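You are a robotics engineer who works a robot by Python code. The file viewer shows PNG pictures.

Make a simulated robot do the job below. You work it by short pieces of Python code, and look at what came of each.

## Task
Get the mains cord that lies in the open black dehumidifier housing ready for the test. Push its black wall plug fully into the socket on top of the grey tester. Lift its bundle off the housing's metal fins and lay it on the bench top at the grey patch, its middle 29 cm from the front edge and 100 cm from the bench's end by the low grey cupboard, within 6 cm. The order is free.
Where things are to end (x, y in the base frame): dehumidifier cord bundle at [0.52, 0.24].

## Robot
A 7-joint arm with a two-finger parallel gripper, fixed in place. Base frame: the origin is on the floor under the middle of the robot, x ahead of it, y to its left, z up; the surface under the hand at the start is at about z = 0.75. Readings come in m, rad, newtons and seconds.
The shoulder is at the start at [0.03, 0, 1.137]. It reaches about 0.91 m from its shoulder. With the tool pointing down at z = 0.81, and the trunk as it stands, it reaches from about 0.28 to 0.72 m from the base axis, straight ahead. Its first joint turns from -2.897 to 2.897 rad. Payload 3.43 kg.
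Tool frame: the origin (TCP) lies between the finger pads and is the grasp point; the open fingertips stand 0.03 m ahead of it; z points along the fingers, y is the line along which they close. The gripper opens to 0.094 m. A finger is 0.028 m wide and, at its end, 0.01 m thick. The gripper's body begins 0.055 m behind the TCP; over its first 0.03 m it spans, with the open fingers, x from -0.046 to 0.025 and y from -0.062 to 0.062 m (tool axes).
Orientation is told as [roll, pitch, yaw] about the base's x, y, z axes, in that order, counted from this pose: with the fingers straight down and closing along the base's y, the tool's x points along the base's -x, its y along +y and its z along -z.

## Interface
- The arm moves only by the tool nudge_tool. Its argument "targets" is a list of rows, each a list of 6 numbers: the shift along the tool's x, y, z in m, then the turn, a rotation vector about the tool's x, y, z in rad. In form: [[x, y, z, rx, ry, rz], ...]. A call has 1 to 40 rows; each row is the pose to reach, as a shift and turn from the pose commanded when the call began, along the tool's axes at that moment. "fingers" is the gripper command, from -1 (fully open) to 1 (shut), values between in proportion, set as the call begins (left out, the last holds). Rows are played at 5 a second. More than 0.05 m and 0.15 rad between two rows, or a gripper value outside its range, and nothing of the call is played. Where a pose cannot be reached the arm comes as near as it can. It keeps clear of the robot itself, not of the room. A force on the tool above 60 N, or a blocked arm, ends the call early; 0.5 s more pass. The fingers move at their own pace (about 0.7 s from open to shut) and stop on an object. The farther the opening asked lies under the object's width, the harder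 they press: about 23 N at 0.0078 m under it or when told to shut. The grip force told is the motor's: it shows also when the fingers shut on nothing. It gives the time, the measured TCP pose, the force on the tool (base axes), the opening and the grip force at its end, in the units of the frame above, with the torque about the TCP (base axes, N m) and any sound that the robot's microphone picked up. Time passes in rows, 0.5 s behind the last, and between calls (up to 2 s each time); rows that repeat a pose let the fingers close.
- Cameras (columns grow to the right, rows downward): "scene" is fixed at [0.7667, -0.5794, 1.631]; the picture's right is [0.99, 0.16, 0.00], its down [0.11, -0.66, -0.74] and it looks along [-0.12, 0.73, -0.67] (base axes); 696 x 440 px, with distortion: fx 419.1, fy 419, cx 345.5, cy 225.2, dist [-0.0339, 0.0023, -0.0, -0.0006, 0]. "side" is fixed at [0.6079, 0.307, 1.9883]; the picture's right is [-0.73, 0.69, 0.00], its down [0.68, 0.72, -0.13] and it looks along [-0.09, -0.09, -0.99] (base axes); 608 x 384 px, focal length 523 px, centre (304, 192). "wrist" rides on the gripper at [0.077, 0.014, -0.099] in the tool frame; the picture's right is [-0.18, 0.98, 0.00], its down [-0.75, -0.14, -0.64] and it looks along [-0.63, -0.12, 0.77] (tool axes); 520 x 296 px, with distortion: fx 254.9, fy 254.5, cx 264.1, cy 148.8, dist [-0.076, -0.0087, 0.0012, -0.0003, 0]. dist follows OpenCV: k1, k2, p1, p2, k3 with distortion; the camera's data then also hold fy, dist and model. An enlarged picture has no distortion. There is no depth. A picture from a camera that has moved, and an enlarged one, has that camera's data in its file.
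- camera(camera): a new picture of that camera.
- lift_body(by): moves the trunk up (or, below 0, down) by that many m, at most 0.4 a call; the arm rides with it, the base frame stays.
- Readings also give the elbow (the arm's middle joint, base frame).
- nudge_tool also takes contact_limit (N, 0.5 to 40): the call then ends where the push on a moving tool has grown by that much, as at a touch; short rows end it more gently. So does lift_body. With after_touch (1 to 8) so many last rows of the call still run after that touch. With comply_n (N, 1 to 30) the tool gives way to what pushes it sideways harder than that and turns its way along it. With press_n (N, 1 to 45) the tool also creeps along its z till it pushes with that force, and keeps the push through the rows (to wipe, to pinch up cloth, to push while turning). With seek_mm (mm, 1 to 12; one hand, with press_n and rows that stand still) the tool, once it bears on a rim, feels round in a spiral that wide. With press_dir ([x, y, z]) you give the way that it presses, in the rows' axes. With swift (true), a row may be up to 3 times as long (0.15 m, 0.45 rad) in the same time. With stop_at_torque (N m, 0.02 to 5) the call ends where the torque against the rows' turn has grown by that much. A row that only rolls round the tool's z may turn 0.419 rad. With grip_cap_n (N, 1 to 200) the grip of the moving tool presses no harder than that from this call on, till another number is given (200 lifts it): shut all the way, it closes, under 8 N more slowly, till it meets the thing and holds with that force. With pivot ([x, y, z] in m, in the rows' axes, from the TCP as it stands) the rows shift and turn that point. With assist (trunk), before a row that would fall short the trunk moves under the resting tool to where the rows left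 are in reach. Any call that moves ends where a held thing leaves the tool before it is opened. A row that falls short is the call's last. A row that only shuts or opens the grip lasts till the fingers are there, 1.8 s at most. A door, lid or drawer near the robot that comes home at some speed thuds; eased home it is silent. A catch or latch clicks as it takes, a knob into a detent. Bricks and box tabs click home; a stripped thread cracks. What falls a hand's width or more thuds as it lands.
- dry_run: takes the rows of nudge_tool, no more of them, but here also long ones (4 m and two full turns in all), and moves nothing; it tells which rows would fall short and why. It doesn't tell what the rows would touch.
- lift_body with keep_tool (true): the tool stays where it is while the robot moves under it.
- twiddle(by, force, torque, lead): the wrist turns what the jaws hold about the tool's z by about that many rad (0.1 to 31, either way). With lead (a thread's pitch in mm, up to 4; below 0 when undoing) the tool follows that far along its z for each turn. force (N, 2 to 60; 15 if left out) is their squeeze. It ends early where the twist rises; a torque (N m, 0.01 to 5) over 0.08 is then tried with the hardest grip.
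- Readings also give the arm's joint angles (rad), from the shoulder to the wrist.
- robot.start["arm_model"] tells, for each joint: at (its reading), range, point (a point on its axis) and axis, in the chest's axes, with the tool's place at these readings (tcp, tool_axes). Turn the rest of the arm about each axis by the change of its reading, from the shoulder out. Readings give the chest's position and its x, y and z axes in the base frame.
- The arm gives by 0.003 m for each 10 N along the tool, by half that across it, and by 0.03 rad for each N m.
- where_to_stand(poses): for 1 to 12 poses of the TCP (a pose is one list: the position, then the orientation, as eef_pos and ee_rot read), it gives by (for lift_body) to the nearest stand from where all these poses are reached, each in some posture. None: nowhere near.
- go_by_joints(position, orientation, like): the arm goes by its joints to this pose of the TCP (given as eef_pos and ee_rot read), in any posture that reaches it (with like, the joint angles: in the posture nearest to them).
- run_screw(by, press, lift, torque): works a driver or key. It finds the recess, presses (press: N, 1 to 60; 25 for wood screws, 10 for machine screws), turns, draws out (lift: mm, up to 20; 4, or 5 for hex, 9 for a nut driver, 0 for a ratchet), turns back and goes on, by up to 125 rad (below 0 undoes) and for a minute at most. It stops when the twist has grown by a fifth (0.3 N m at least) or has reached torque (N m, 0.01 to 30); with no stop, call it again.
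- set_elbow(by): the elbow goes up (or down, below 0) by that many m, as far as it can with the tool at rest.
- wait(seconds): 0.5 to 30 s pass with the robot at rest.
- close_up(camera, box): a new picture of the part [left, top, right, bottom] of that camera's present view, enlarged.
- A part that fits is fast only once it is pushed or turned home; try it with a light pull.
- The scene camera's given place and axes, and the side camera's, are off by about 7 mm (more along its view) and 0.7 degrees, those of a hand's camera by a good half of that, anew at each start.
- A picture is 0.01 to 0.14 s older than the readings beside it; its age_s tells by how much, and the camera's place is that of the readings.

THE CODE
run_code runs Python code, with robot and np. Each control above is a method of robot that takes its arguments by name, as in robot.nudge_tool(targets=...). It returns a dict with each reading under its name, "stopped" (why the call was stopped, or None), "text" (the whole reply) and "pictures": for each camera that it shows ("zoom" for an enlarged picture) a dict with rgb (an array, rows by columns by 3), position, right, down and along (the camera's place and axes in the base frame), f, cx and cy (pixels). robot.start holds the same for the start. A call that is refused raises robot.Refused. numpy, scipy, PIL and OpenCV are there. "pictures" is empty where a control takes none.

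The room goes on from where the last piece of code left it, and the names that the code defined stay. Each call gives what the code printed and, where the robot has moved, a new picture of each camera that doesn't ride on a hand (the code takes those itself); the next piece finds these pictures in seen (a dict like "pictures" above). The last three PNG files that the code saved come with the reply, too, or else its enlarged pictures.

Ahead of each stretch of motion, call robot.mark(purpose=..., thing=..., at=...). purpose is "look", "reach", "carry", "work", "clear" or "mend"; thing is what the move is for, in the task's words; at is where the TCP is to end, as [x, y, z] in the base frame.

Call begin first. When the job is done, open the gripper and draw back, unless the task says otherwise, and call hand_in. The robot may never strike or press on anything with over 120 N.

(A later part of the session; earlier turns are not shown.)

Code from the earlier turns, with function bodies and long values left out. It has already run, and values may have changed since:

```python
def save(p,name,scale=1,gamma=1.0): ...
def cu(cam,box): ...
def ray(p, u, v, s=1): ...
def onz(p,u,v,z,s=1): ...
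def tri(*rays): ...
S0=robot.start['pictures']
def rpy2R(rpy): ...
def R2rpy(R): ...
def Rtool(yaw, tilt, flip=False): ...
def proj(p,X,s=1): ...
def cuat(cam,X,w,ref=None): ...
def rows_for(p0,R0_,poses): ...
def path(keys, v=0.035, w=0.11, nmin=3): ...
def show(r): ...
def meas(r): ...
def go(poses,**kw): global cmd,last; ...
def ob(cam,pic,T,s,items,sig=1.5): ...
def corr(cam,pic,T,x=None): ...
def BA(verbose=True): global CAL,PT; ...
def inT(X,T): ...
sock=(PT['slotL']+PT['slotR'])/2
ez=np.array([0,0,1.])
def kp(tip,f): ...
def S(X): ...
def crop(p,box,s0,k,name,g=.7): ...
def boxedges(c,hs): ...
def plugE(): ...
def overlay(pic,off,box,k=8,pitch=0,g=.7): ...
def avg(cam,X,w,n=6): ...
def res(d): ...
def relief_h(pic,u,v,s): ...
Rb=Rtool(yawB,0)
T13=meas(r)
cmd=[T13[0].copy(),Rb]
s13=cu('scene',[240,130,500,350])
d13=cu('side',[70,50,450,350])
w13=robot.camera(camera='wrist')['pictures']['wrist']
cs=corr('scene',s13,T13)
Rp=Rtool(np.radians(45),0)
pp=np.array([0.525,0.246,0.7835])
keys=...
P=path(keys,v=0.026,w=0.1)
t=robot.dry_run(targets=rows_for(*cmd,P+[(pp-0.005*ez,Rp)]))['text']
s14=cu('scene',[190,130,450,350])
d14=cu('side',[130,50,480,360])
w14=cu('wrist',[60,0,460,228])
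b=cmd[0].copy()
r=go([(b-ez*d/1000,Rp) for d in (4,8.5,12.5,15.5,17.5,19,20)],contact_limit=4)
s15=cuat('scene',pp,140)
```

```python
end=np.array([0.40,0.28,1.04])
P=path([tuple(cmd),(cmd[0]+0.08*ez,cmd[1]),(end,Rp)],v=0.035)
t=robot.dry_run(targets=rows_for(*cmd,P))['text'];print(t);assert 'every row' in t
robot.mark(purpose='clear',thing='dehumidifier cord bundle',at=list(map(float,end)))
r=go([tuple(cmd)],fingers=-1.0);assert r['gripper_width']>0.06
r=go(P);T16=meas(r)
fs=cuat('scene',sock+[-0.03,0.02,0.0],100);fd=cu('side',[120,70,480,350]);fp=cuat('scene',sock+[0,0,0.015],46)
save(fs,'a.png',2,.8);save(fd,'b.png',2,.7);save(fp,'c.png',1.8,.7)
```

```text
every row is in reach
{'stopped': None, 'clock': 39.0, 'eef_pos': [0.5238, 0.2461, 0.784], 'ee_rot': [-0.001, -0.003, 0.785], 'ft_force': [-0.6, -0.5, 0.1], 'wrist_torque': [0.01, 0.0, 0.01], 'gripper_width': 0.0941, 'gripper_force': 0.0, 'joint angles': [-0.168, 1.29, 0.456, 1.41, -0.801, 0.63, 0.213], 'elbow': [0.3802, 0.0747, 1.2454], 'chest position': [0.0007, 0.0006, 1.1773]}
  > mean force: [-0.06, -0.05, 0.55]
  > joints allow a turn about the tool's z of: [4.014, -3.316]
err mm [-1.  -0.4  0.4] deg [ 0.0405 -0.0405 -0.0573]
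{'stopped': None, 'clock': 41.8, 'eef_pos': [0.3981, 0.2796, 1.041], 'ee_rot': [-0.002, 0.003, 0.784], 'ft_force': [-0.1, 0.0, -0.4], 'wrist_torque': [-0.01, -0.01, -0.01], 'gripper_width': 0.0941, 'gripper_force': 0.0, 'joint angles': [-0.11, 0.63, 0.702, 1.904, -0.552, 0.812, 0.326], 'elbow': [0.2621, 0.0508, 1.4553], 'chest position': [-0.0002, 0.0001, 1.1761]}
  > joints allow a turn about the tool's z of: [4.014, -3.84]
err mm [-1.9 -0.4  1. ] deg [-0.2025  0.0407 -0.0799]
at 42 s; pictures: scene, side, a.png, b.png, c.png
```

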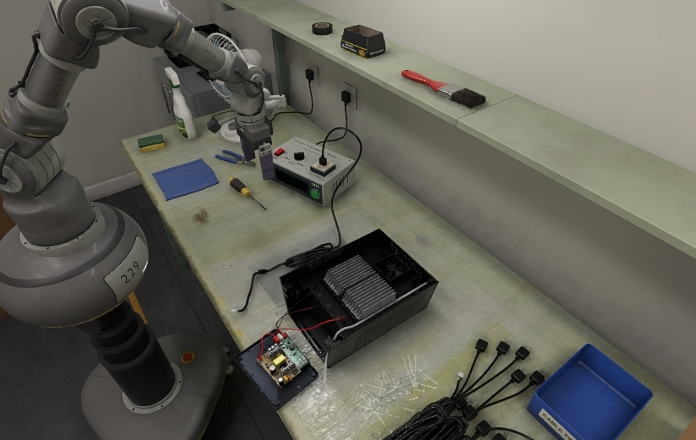

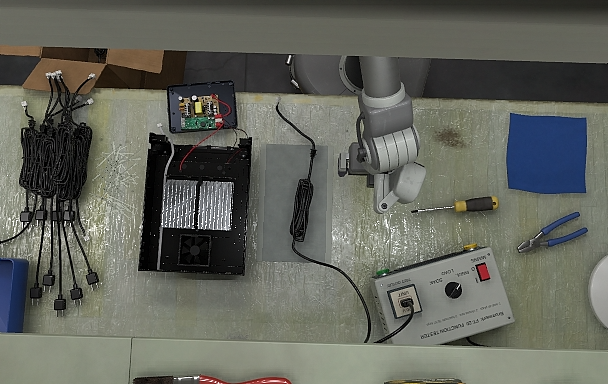

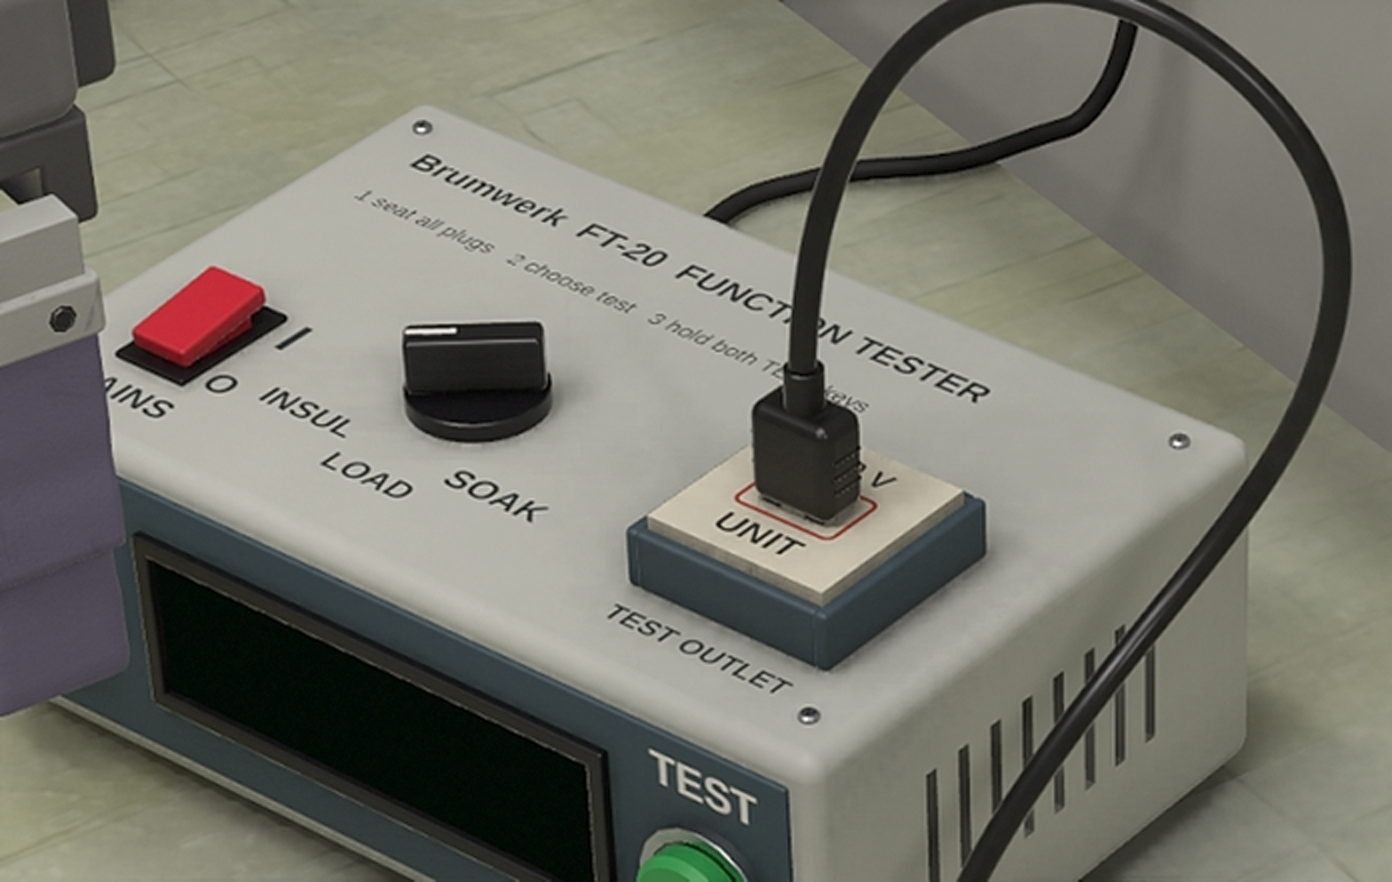

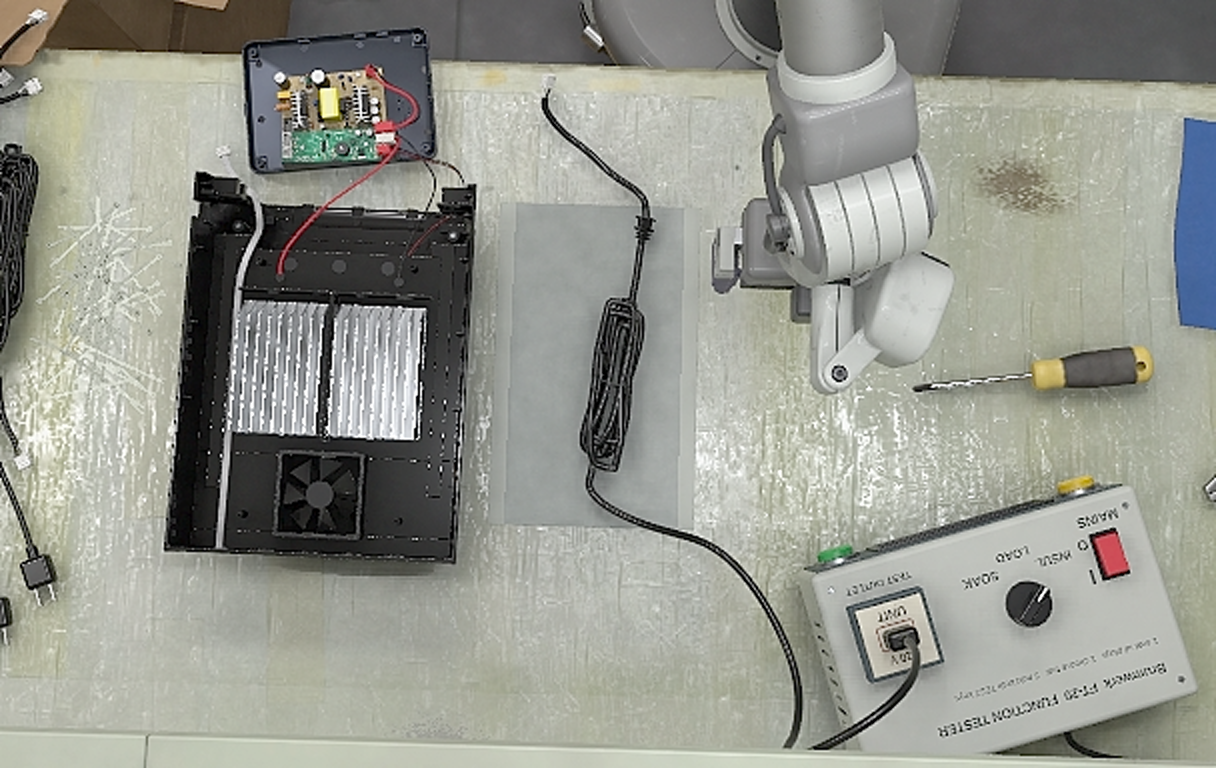

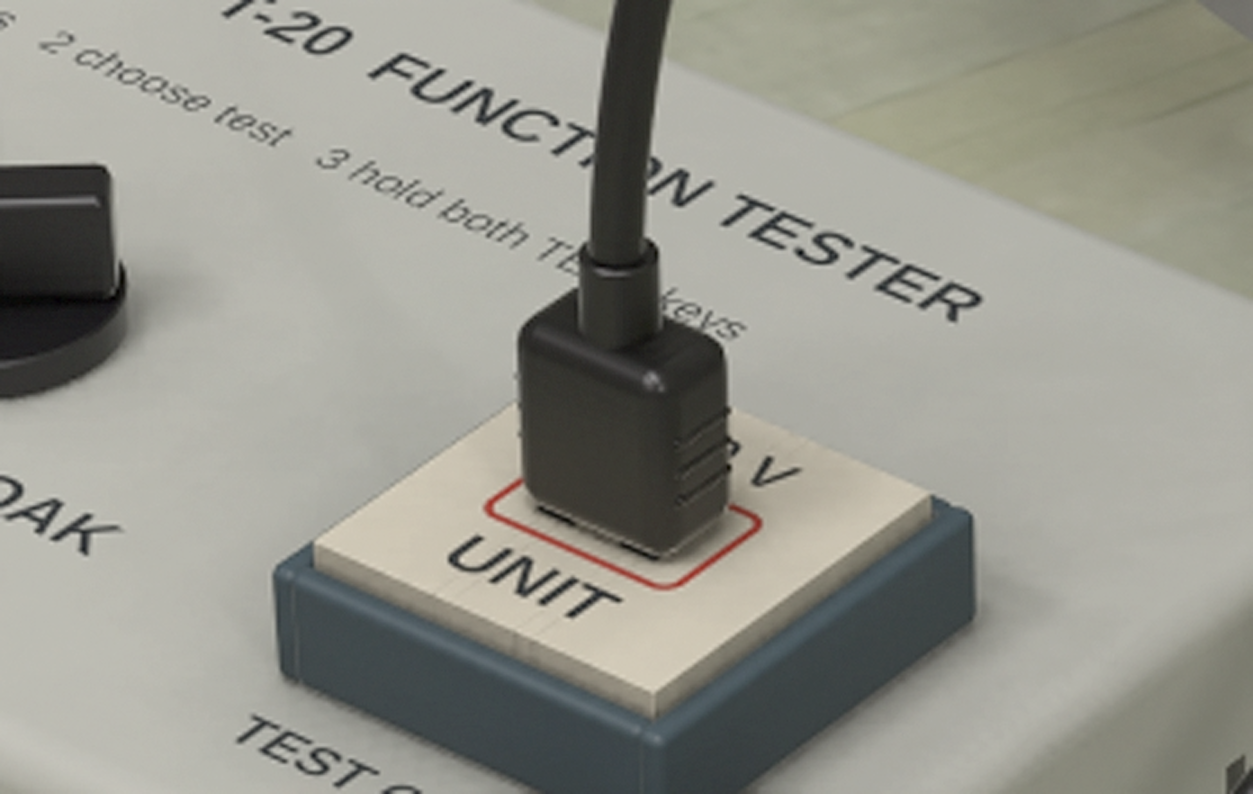

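```python
print('relief top over socket (35.9 when flush)',relief_h(fp,619,253,1.8))
X=onz(corr('side',fd,T16),613,384,0.762,2);print(X,np.linalg.norm(X[:2]-[0.52,0.24]),'from front edge',(X[:2]-[0.4234,-0.0682])@[0.702,0.712])
fb=cuat('scene',X,140);save(fb,'a.png',2,.6)
now=robot.camera(camera='side')['pictures']['side']['rgb'].astype(float)
save((now+S0['side']['rgb'])/2,'b.png',2)
```

```text
relief top over socket (35.9 when flush) [ 0.43 -0.5  36.33]
[0.5295 0.2302 0.762 ] 0.013669384795330456 from front edge 0.28698992258587486
at 42 s; pictures: a.png, b.png
```

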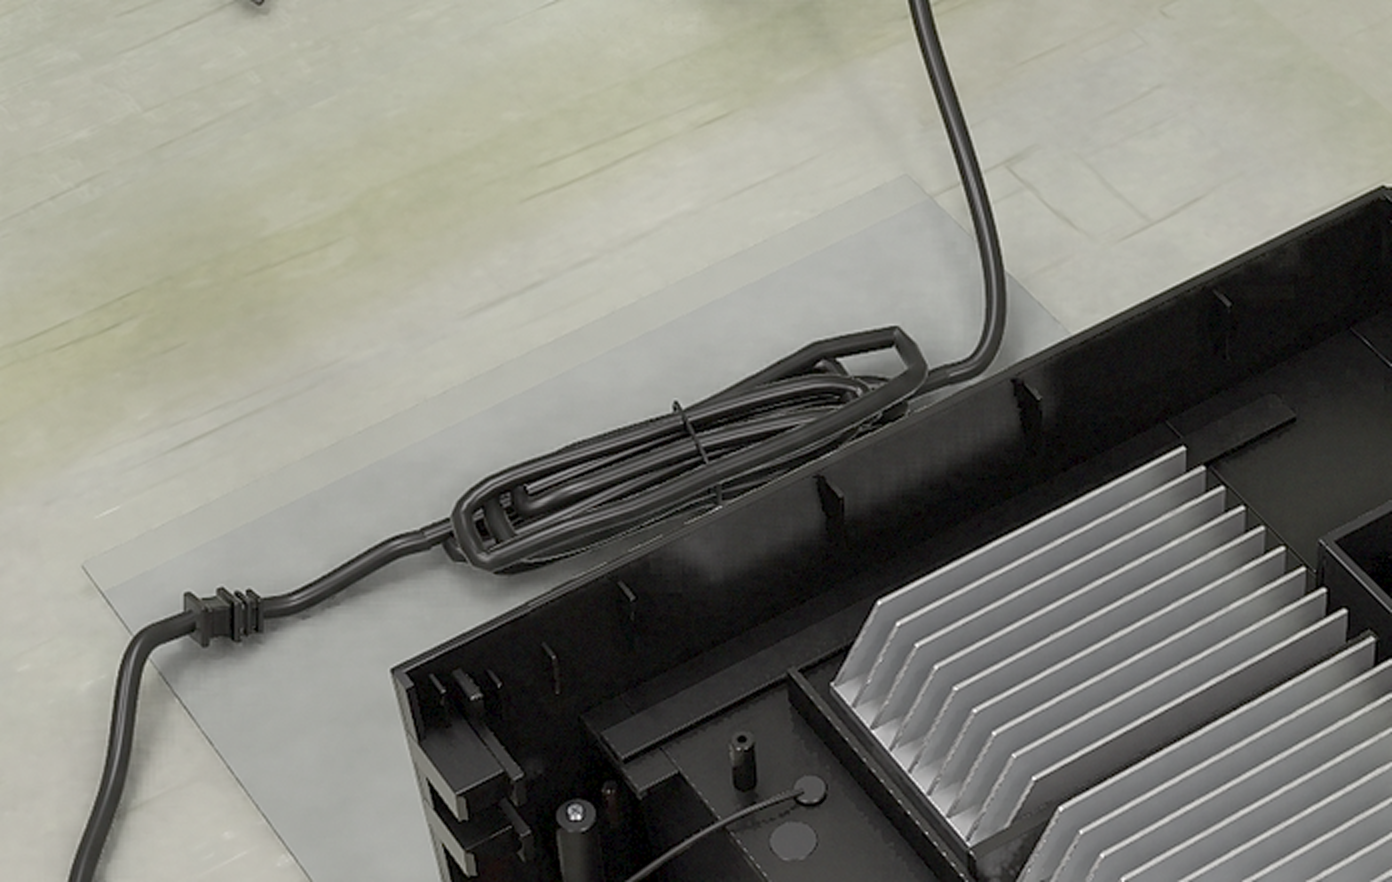

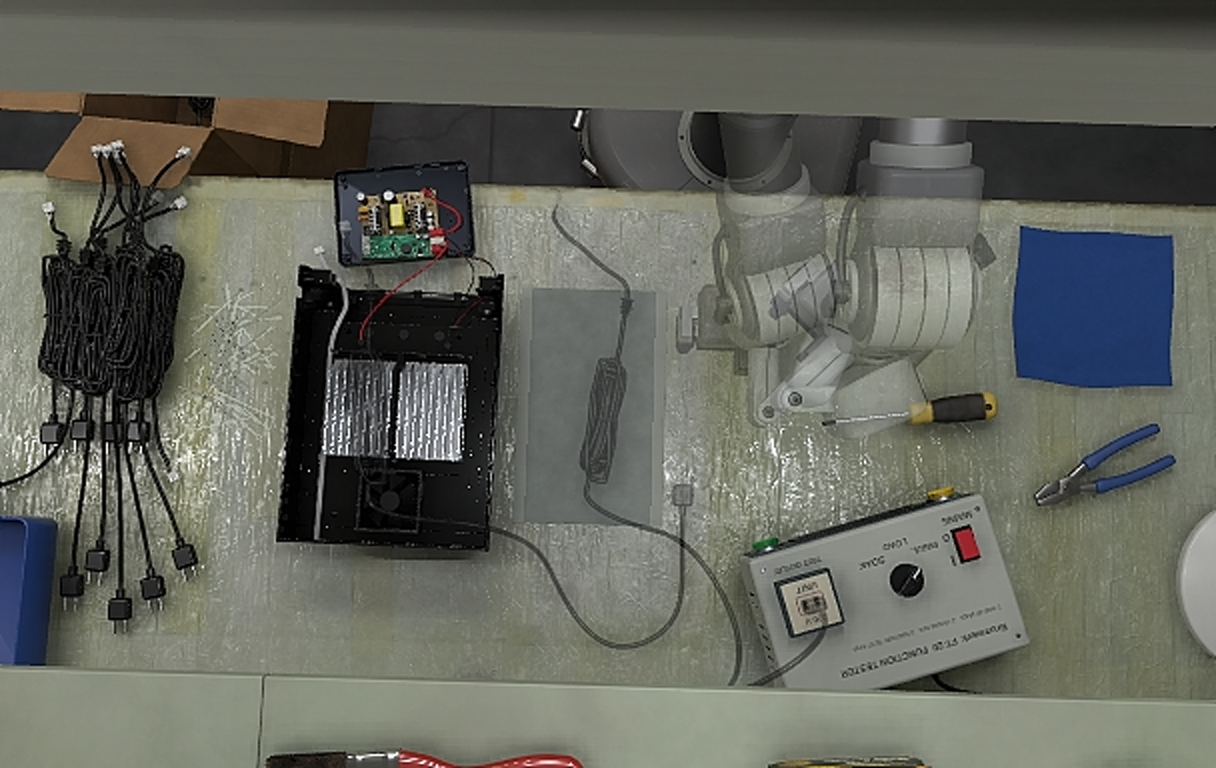

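Request:
hand_in()

```text
Handed in.
```

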